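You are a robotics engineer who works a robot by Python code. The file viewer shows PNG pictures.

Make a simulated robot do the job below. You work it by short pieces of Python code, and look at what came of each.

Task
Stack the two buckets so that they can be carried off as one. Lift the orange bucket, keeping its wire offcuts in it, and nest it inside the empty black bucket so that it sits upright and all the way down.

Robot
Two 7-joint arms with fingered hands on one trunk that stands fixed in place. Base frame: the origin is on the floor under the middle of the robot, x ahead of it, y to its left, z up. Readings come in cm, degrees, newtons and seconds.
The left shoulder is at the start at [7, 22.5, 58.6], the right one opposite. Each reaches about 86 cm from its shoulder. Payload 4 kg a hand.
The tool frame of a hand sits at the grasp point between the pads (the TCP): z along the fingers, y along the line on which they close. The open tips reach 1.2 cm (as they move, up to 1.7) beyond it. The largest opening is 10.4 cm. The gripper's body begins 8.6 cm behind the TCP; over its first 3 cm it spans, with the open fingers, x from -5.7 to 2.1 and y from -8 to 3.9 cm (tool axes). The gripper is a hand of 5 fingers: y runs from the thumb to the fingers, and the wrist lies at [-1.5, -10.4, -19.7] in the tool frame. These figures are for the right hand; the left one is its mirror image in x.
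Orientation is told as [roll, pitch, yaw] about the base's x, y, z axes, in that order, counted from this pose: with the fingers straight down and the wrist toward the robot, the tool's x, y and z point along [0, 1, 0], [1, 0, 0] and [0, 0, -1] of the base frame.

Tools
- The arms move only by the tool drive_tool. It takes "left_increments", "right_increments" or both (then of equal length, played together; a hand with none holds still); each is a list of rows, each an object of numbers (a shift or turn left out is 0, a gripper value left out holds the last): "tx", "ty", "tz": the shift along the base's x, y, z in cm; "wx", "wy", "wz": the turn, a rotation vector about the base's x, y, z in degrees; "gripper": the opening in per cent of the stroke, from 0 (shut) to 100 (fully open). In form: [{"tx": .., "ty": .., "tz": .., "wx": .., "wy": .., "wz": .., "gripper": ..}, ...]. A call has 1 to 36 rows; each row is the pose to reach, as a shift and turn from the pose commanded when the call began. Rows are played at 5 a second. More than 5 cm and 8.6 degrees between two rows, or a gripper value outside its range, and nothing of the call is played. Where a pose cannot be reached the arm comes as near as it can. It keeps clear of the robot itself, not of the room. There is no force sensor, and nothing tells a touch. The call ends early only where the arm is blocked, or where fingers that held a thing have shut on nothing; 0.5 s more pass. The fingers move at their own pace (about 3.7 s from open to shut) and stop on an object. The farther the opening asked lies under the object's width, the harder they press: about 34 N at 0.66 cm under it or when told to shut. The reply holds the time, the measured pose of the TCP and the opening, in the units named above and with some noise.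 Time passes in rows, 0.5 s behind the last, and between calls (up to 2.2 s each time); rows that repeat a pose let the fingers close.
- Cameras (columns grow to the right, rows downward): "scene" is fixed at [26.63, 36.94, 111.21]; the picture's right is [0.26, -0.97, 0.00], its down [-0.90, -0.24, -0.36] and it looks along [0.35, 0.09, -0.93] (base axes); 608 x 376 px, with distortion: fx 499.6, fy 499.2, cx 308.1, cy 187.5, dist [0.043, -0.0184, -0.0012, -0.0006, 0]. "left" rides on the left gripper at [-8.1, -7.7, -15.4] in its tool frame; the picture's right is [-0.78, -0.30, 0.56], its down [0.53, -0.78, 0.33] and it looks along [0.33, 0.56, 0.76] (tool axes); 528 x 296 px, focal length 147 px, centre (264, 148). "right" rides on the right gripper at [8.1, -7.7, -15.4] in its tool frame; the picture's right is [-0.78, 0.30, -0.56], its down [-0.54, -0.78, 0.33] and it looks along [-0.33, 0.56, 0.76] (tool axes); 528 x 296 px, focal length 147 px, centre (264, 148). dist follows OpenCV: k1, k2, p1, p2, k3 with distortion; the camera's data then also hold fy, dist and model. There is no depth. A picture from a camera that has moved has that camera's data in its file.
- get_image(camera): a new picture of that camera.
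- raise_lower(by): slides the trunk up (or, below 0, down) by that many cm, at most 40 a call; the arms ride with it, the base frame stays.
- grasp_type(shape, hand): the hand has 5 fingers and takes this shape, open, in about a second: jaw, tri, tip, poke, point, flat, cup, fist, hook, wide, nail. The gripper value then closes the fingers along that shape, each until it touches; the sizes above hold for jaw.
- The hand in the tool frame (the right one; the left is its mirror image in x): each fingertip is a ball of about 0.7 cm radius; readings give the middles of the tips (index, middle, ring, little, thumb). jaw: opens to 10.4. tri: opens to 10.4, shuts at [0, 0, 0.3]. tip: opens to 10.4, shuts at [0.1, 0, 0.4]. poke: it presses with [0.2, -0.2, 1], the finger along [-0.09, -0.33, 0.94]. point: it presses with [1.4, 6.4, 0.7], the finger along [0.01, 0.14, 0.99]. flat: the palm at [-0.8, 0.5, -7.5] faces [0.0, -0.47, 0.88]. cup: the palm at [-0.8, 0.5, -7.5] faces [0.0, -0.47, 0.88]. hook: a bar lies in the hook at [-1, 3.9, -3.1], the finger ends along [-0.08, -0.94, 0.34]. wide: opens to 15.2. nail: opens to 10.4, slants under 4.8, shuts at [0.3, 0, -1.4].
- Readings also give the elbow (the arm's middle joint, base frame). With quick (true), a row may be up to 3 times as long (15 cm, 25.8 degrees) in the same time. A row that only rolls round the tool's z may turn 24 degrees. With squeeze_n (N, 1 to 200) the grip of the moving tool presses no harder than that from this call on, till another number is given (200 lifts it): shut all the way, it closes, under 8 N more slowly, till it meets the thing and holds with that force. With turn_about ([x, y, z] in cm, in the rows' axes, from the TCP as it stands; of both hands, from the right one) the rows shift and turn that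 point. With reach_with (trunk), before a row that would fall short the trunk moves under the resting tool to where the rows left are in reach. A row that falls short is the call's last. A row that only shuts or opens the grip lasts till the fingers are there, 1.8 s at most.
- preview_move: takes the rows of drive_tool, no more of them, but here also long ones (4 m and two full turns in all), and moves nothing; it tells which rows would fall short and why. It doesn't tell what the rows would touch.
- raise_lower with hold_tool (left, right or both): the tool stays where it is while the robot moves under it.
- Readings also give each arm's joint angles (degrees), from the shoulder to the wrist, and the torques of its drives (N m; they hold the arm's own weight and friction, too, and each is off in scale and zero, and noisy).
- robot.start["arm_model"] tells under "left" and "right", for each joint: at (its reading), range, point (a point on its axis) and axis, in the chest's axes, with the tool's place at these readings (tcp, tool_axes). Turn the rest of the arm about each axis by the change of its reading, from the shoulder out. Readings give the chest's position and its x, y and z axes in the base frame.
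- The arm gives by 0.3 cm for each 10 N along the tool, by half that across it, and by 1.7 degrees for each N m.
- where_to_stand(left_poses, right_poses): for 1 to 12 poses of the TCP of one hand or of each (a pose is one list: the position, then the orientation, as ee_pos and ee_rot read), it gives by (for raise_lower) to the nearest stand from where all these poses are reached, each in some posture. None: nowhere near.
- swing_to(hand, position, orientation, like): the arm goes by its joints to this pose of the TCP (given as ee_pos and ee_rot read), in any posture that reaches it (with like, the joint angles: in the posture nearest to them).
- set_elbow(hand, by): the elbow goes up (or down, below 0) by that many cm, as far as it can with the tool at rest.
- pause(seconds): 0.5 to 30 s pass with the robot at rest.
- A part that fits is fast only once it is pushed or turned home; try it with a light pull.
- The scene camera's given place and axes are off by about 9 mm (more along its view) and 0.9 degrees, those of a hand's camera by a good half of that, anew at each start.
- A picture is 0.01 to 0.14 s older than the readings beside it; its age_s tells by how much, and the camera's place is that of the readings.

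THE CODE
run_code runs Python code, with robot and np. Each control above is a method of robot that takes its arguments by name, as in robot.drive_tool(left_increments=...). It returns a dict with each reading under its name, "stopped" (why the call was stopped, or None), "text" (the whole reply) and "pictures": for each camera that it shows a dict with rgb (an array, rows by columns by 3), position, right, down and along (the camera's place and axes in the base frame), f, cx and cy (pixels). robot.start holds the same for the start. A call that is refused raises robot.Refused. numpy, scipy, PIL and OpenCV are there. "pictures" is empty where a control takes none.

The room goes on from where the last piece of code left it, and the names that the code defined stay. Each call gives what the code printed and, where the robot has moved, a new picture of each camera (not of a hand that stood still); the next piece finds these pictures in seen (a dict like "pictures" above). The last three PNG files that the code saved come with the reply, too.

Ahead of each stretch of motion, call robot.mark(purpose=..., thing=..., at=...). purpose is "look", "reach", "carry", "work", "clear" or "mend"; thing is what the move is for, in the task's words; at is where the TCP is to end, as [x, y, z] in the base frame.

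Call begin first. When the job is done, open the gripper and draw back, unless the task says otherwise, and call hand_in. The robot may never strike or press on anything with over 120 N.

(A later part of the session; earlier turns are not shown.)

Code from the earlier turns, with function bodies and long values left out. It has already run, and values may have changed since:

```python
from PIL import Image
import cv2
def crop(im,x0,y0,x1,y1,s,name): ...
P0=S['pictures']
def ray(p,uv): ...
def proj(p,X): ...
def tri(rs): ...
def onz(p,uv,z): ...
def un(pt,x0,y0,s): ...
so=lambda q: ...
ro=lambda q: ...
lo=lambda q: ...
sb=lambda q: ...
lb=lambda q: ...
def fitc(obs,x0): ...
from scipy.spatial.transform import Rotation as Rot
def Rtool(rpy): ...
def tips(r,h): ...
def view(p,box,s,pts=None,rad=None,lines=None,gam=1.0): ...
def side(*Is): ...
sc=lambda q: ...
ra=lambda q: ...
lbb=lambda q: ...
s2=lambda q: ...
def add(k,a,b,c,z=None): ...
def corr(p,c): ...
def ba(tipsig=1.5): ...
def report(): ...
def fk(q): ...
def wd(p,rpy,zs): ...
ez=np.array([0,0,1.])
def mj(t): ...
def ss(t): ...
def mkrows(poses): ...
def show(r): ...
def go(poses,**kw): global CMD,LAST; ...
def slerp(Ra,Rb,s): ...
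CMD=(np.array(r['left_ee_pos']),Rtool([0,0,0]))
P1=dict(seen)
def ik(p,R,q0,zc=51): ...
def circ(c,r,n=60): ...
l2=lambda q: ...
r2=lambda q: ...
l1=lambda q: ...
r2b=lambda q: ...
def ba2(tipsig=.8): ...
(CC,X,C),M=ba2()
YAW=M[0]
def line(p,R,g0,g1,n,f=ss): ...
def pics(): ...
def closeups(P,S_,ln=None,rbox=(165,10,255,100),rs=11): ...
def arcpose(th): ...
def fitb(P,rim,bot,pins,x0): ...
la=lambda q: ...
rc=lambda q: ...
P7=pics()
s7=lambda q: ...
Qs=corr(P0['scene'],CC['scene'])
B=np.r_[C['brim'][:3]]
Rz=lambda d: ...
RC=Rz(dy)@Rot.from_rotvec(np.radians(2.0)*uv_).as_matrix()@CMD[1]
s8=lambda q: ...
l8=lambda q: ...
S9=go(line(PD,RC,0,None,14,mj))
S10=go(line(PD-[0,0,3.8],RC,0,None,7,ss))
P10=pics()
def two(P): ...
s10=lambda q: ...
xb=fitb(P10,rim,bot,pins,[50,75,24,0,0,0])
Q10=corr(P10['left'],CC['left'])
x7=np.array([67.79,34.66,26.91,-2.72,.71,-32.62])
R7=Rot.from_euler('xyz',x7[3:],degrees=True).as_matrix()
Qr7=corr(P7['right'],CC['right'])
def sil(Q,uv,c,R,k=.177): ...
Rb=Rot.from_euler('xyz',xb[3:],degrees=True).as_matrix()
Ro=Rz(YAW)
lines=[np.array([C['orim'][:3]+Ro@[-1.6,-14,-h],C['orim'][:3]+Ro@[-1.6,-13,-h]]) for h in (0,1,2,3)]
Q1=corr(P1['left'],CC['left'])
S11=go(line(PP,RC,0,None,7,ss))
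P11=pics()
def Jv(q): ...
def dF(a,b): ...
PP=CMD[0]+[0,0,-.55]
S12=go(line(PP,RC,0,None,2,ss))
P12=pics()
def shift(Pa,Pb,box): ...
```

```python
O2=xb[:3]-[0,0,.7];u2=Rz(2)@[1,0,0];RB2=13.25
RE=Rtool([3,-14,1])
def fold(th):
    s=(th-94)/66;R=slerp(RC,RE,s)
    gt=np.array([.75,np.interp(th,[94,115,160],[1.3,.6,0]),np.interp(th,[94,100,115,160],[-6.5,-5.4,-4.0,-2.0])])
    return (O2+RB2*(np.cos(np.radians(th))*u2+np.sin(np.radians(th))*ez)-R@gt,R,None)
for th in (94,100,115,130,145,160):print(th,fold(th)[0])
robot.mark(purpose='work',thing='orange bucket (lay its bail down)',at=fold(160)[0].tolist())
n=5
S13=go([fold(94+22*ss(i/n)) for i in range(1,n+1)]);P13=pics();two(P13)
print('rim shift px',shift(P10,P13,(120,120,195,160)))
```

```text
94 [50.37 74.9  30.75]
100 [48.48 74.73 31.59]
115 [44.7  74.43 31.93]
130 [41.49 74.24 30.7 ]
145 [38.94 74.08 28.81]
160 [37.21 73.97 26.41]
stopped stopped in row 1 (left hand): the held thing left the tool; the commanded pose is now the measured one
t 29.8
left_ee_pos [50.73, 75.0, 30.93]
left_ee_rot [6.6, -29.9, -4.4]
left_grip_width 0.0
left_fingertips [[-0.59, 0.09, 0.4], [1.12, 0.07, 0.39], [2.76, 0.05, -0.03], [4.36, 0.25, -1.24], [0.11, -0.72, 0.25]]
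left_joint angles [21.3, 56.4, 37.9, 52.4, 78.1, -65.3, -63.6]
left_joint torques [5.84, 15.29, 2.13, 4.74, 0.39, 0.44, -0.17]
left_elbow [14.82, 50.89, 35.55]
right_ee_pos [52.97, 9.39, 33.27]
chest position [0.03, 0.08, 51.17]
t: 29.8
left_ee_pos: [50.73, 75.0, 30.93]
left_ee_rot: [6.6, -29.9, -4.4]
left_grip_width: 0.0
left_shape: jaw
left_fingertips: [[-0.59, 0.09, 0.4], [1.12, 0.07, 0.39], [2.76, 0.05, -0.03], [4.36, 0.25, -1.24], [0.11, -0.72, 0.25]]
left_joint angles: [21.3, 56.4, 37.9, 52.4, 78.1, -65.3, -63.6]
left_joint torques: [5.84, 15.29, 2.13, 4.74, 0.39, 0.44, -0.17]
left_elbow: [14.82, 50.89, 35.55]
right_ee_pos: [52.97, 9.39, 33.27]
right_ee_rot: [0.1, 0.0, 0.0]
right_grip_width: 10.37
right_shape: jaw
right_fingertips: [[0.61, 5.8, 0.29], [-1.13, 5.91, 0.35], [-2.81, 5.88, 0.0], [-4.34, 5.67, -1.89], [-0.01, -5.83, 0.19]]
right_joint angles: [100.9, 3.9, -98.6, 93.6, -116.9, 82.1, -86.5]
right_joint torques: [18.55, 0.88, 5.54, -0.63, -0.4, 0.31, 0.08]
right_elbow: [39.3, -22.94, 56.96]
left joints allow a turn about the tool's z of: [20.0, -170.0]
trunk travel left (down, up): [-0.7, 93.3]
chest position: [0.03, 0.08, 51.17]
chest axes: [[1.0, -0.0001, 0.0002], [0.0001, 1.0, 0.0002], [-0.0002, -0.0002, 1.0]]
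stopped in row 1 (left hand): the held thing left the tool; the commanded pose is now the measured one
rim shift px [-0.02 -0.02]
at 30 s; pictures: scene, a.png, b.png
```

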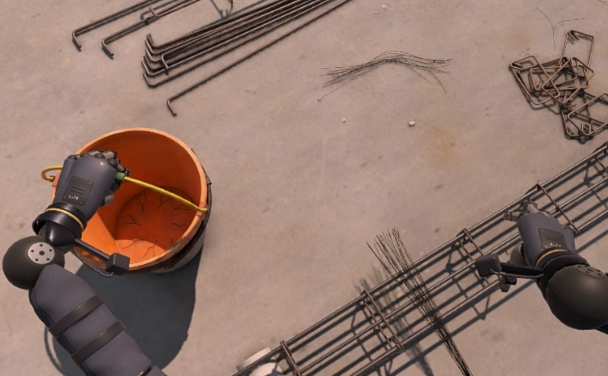

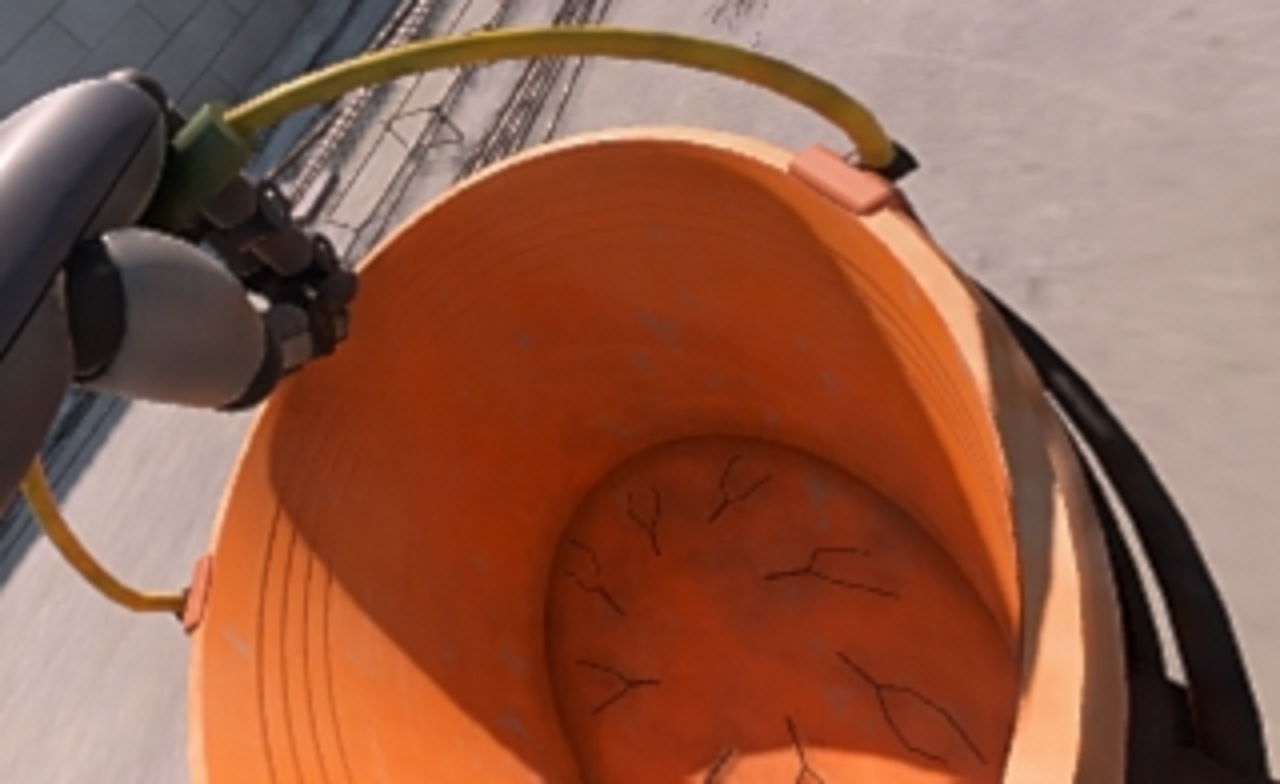

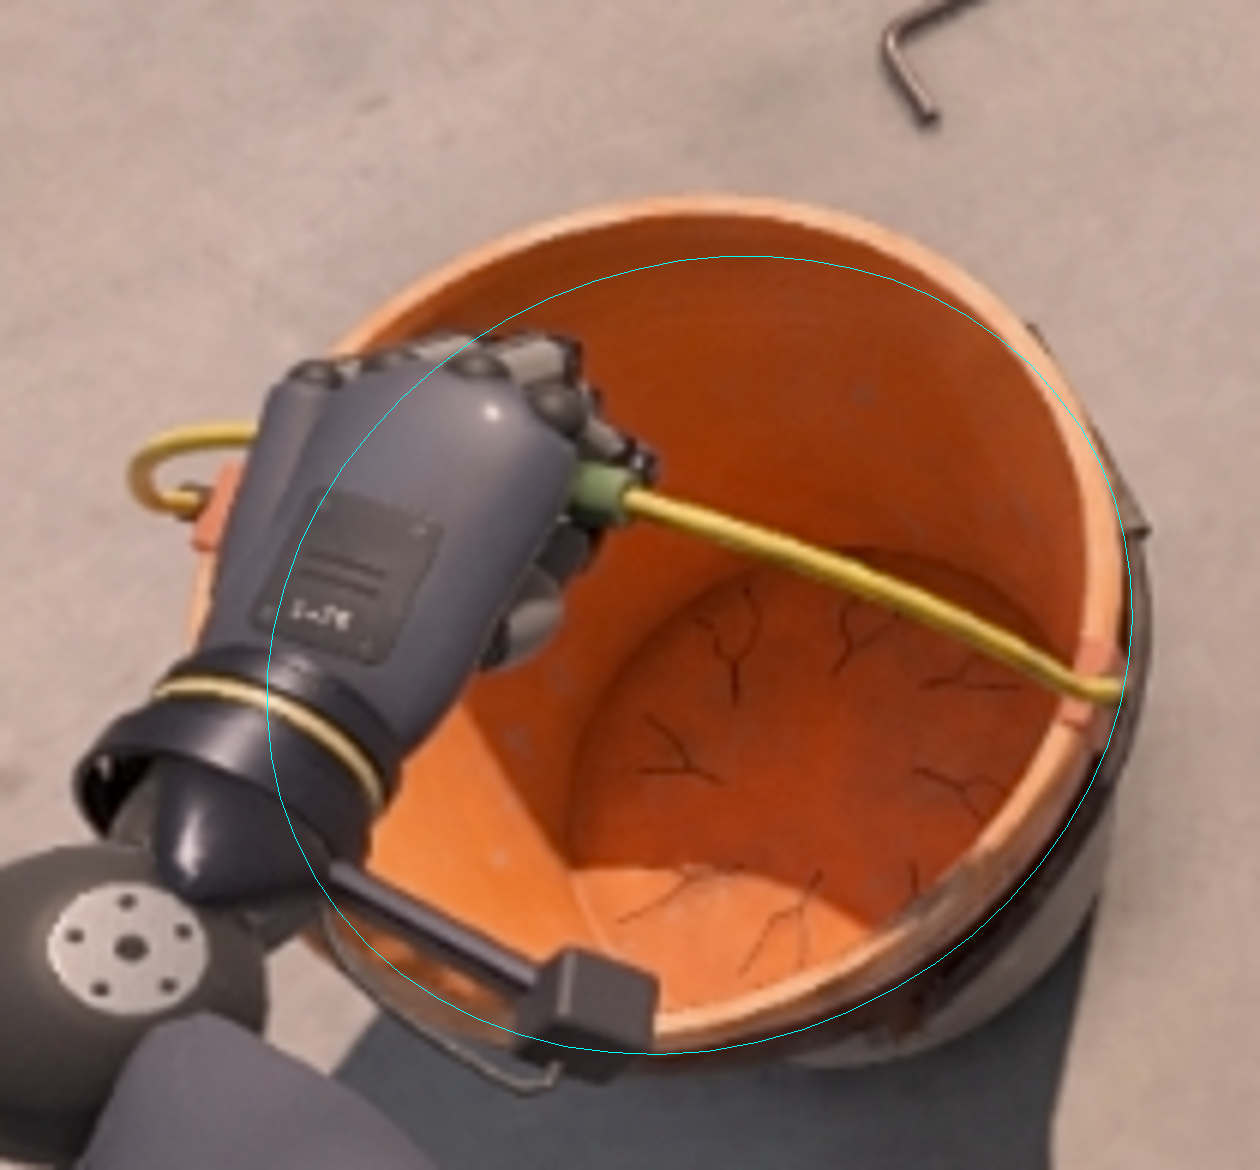

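```python
n=5
S14=go([fold(95+21*ss(i/n))[:2]+(7,) for i in range(1,n+1)]);P14=pics();two(P14)
print('rim shift px',shift(P10,P14,(120,120,195,160)))
```

```text
stopped None
t 31.3
left_ee_pos [44.19, 74.35, 31.82]
left_ee_rot [5.6, -24.6, -3.0]
left_grip_width 0.71
left_fingertips [[-0.51, 1.07, 0.41], [1.13, 1.03, 0.29], [2.82, 1.14, -0.07], [4.2, 1.32, -1.2], [0.07, -1.24, 0.3]]
left_joint angles [6.5, 56.3, 49.9, 65.0, 75.7, -71.9, -54.6]
left_joint torques [5.72, 18.34, 3.0, 5.06, 0.82, 0.63, -0.05]
left_elbow [10.46, 50.83, 34.33]
right_ee_pos [52.98, 9.4, 33.26]
chest position [0.04, 0.1, 51.18]
rim shift px [ 0.04 -0.  ]
at 31 s; pictures: scene, left, a.png, b.png
```

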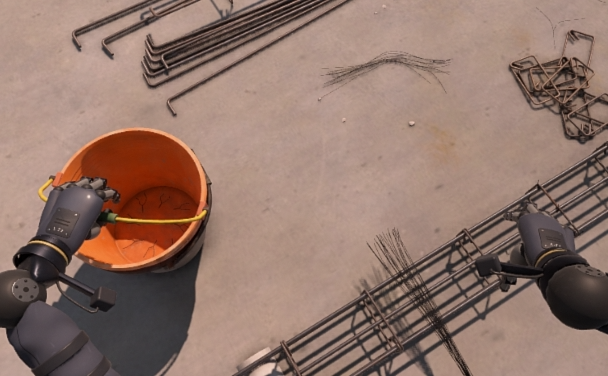

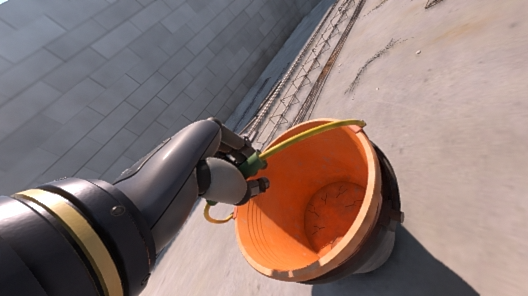

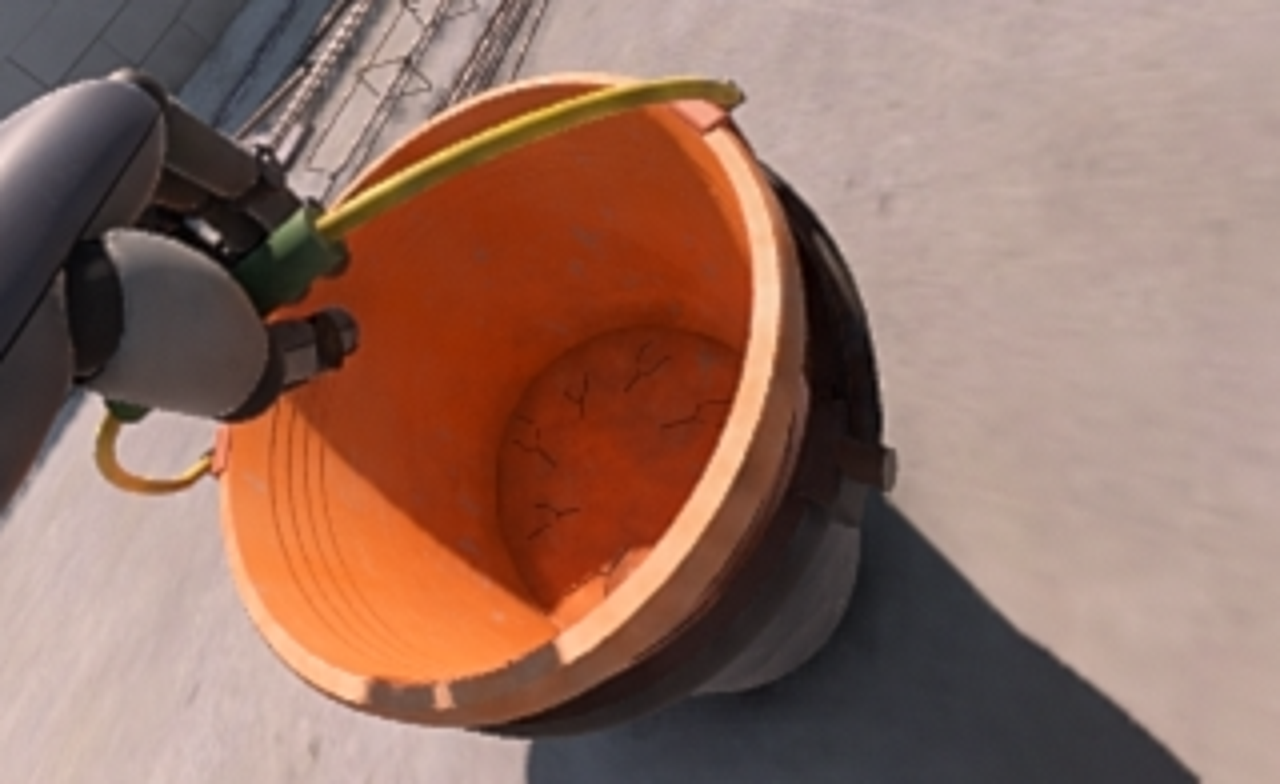

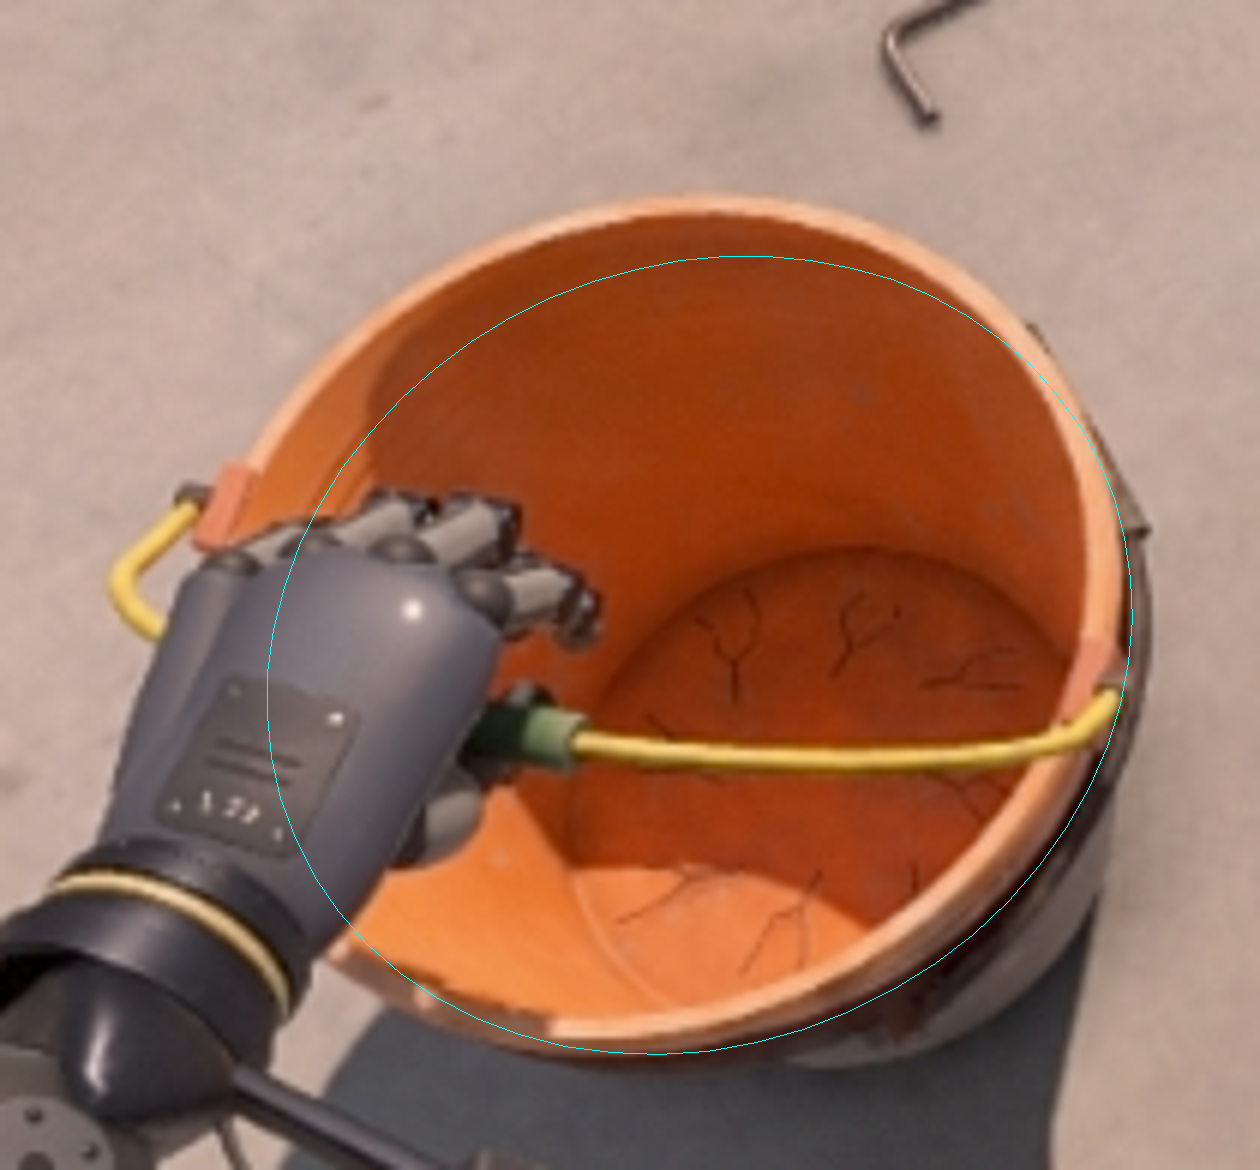

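```python
n=9
path=[fold(116+44*ss(i/n))[:2]+(g,) for i,g in zip(range(1,n+1),[7,7,7,7,7,7,12,20,30])]
S15=go(path);P15=pics();two(P15)
print('rim shift px',shift(P10,P15,(120,120,195,160)))
```

```text
stopped None
t 33.8
left_ee_pos [37.16, 74.01, 26.27]
left_ee_rot [3.1, -13.9, 0.8]
left_grip_width 2.94
left_fingertips [[-0.63, 2.24, 0.47], [1.06, 2.32, 0.4], [2.77, 2.33, 0.06], [4.22, 2.52, -1.16], [-0.01, -2.33, 0.31]]
left_joint angles [-5.6, 52.6, 58.6, 70.7, 70.5, -78.0, -50.7]
left_joint torques [3.4, 18.63, 3.2, 4.76, 0.67, 0.7, -0.06]
left_elbow [6.5, 50.07, 32.69]
right_ee_pos [52.98, 9.41, 33.26]
chest position [0.04, 0.09, 51.18]
rim shift px [ 0.09 -0.01]
at 34 s; pictures: scene, left, a.png, b.png
```

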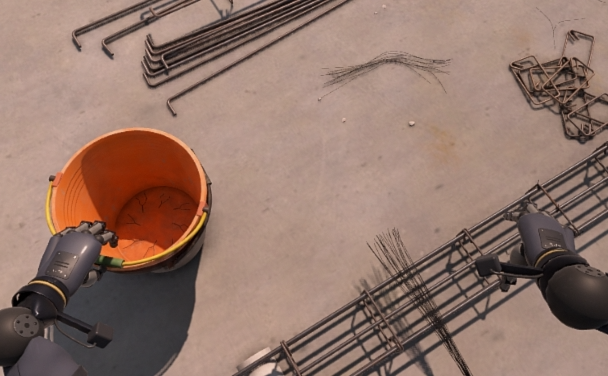

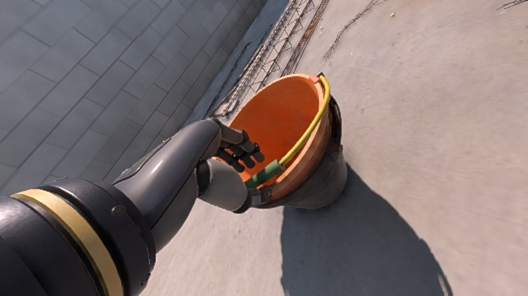

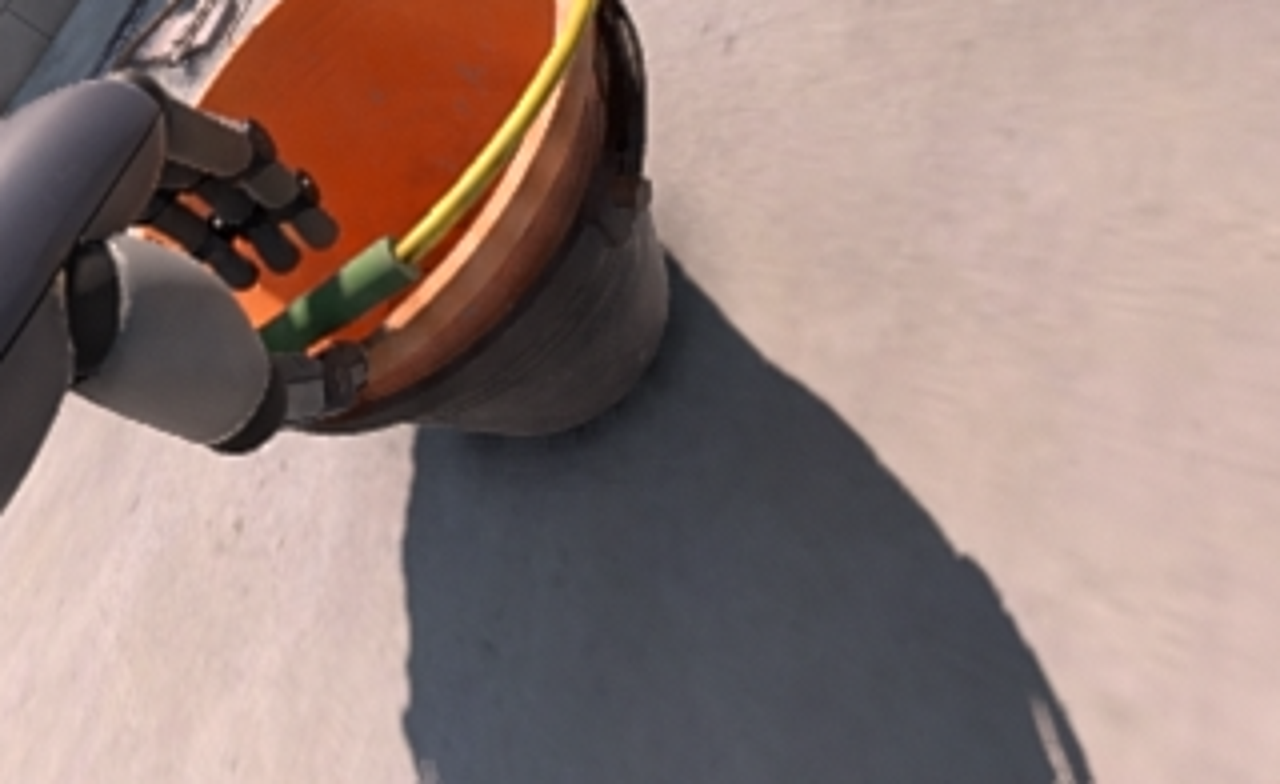

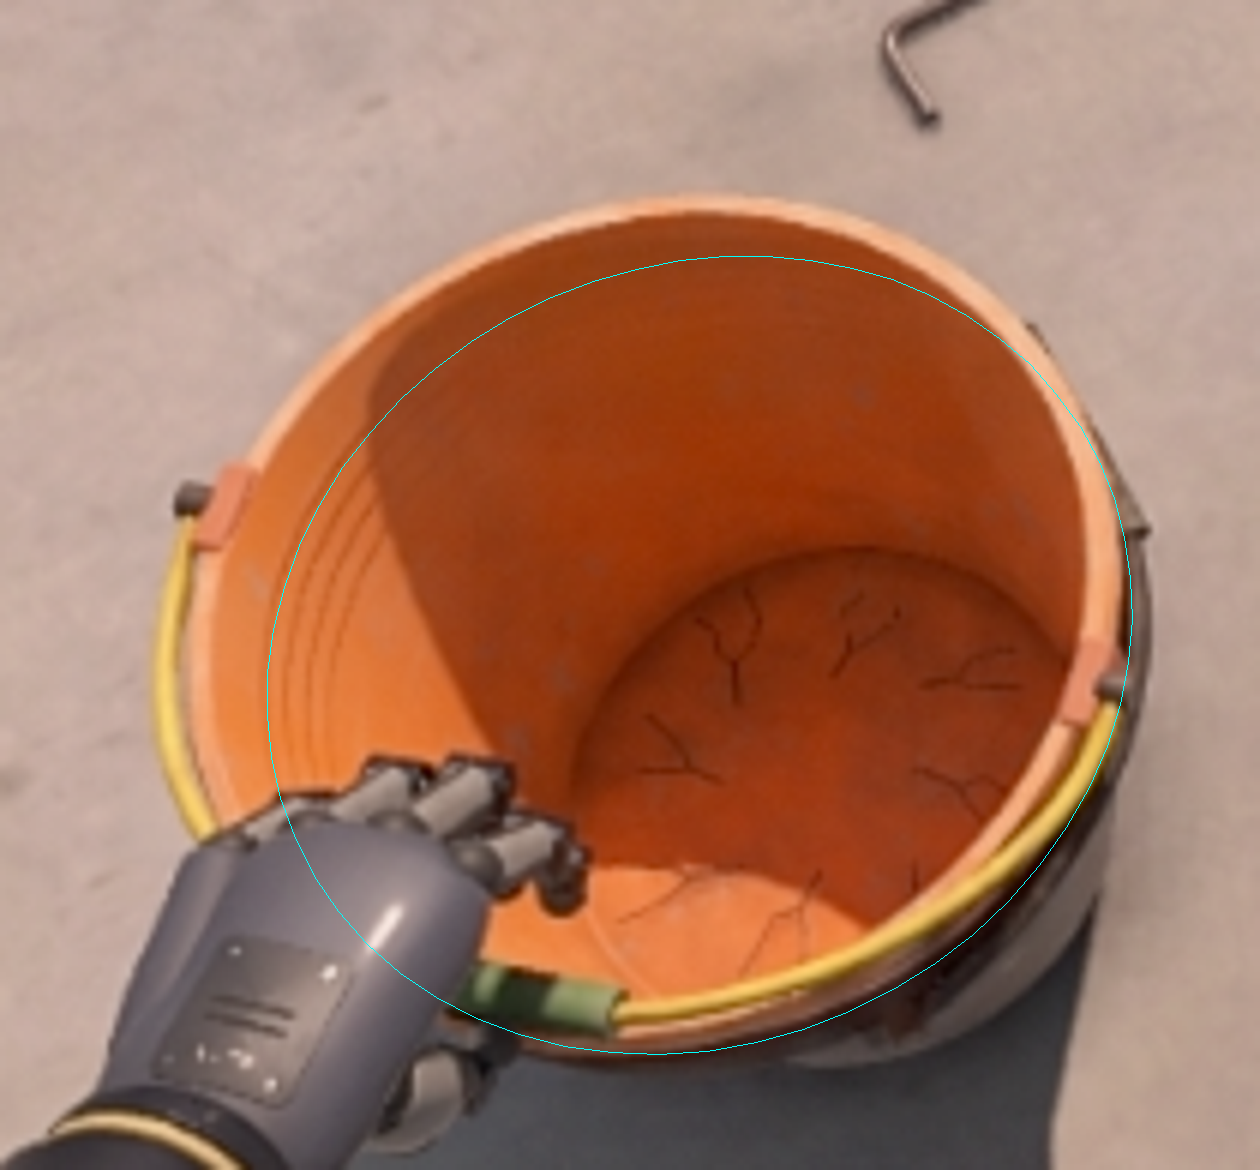

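```python
PE=np.array([30,64,40.]);p0=CMD[0].copy();n=11;path=[]
for i in range(1,n+1):
    t=i/n;p=p0.copy();p[0]-=.6*min(1,i/2)
    p[2]+=(PE[2]-p0[2])*ss(np.clip((i-2)/9,0,1));p[:2]+=(PE[:2]-p0[:2]+[.6,0])*ss(np.clip((i-4)/7,0,1))
    path.append((p,CMD[1],min(100,30+7*i)))
robot.mark(purpose='clear',thing='orange bucket',at=PE.tolist())
S16=go(path);P16=pics()
view(corr(P16['scene'],CC['scene']),(20,95,230,290),6,None,None,[circ(B,13.43),circ(xb[:3],13.33)],gam=.8).save('b.png')
view(P16['left'],(180,80,360,260),6,gam=.7).save('a.png')
print('rim shift px',shift(P10,P16,(120,120,195,160)))
d=np.abs(P16['scene']['rgb'].astype(int)-P0['scene']['rgb']).max(2);Image.fromarray(np.clip(d*4,0,255).astype(np.uint8)).resize((1216,752)).save('c.png')
```

```text
stopped None
t 36.9
left_ee_pos [30.03, 64.18, 39.86]
left_ee_rot [3.1, -13.9, 0.8]
left_grip_width 9.81
left_fingertips [[-0.61, 5.68, 0.3], [1.06, 5.9, 0.37], [2.79, 5.98, -0.02], [4.31, 5.64, -2.04], [0.04, -5.83, 0.16]]
left_joint angles [-12.7, 50.8, 78.0, 103.1, 73.0, -100.7, -27.8]
left_joint torques [1.5, 15.76, 2.87, 2.97, 0.23, 0.94, -0.02]
left_elbow [3.08, 49.18, 32.28]
right_ee_pos [52.98, 9.41, 33.26]
chest position [0.04, 0.09, 51.18]
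rim shift px [ 0.03 -0.03]
at 37 s; pictures: scene, left, b.png, a.png, c.png
```

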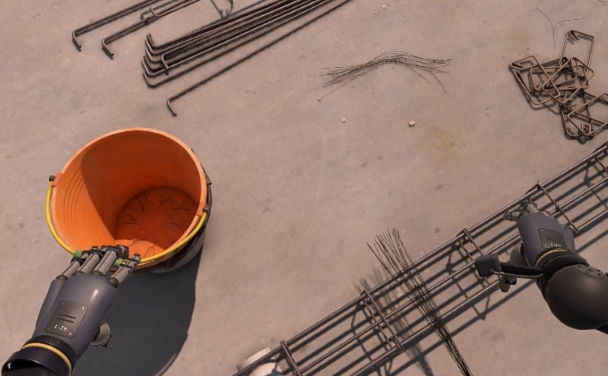

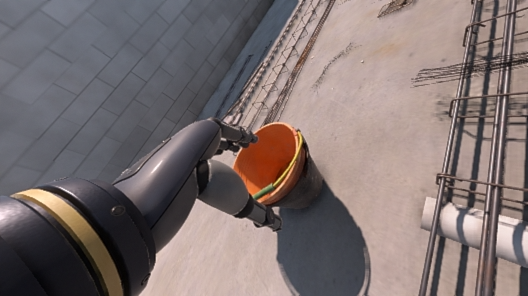

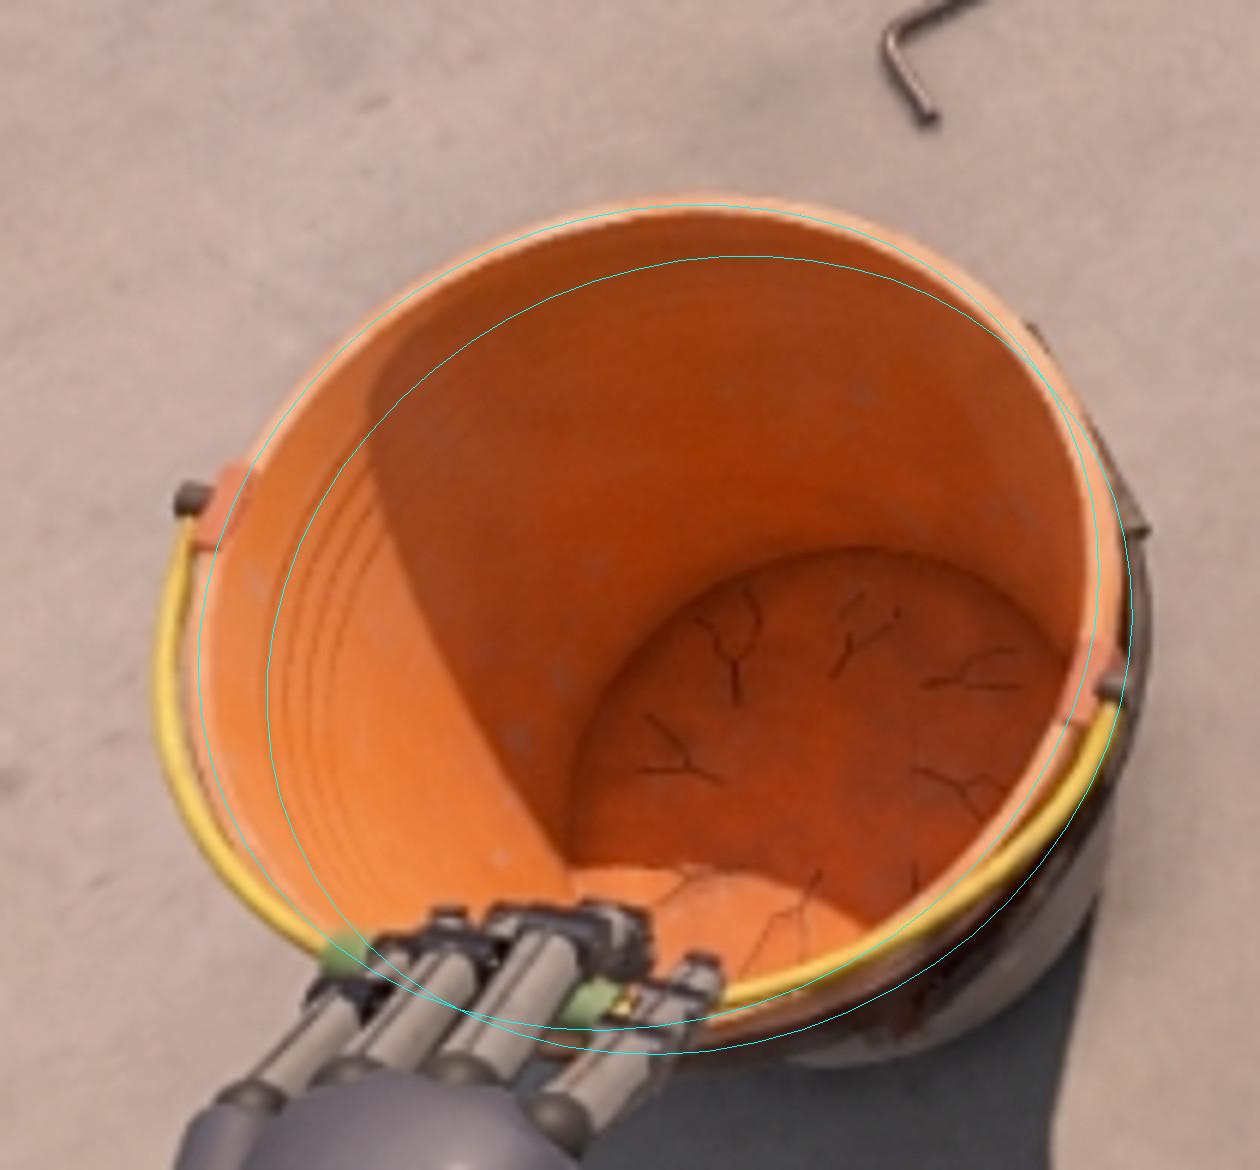

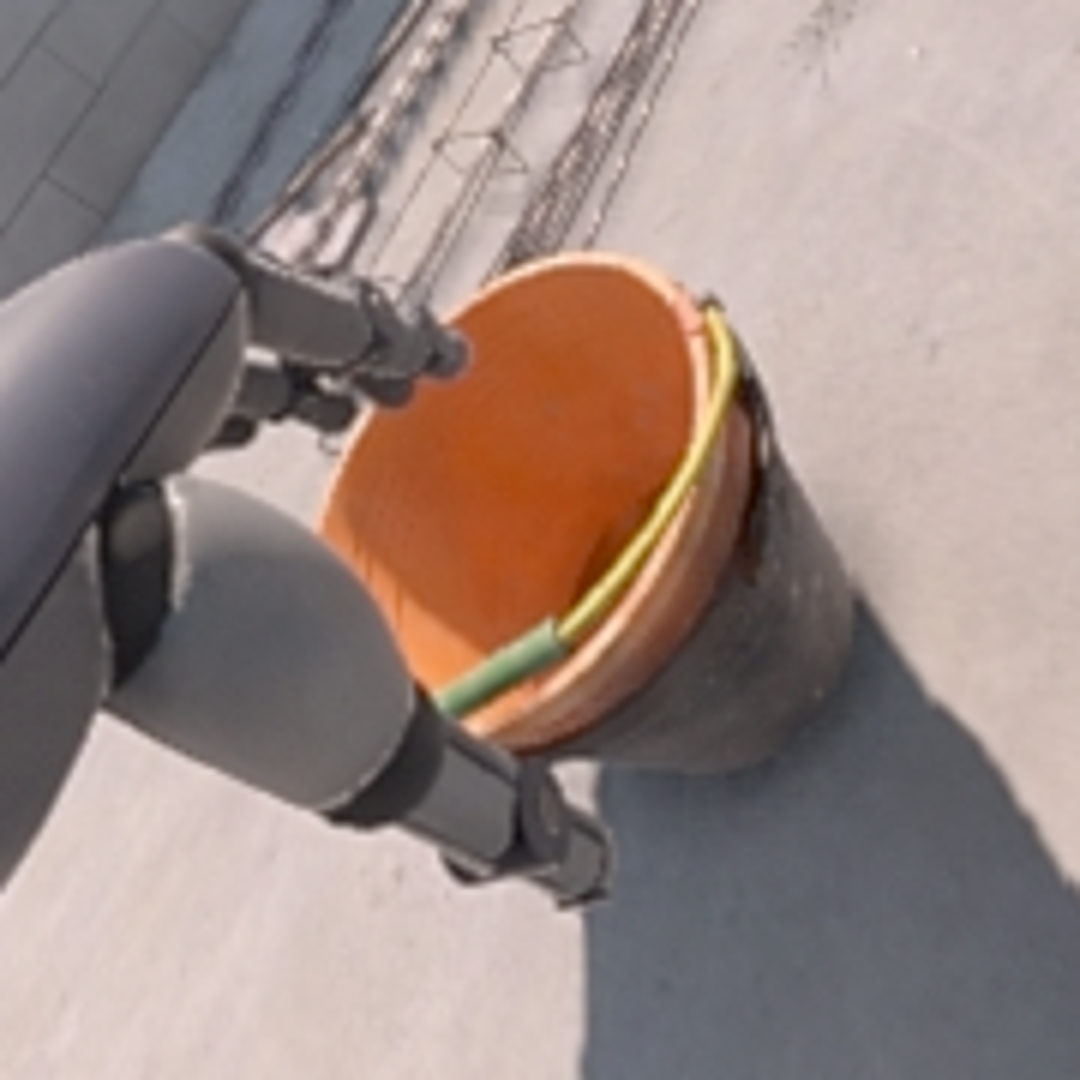

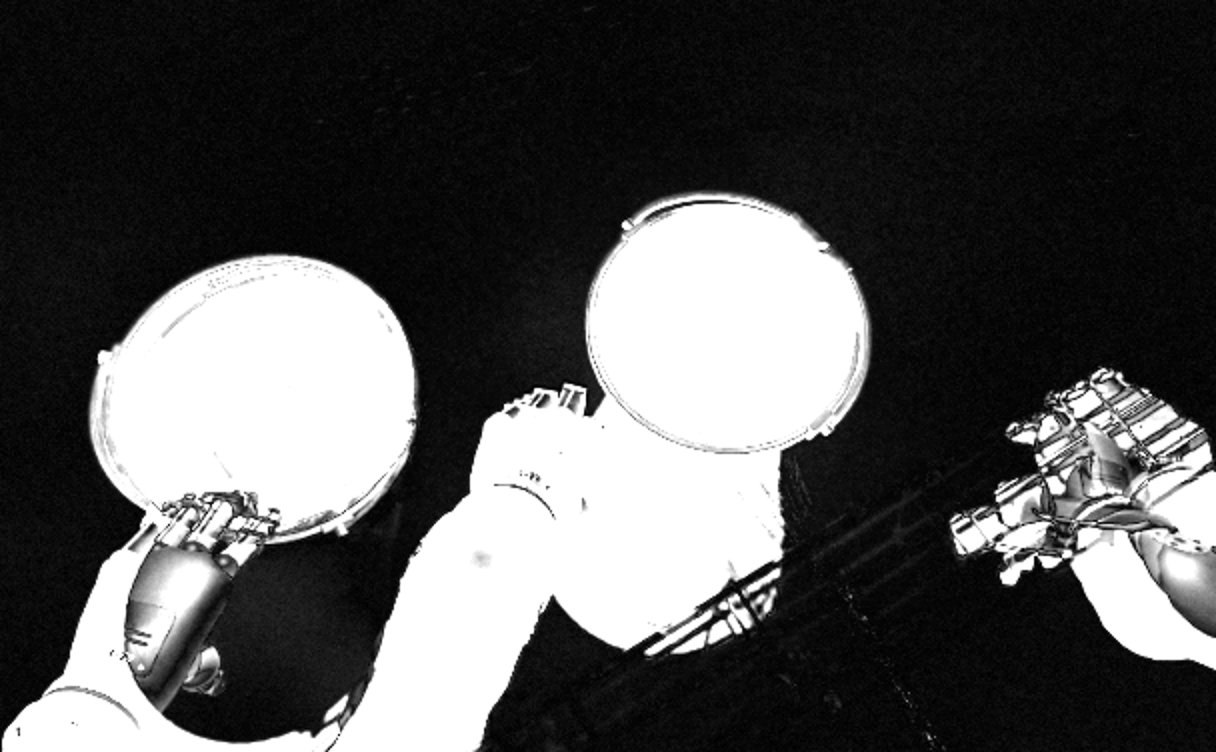

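Request:
hand_in()

```text
Handed in.
```

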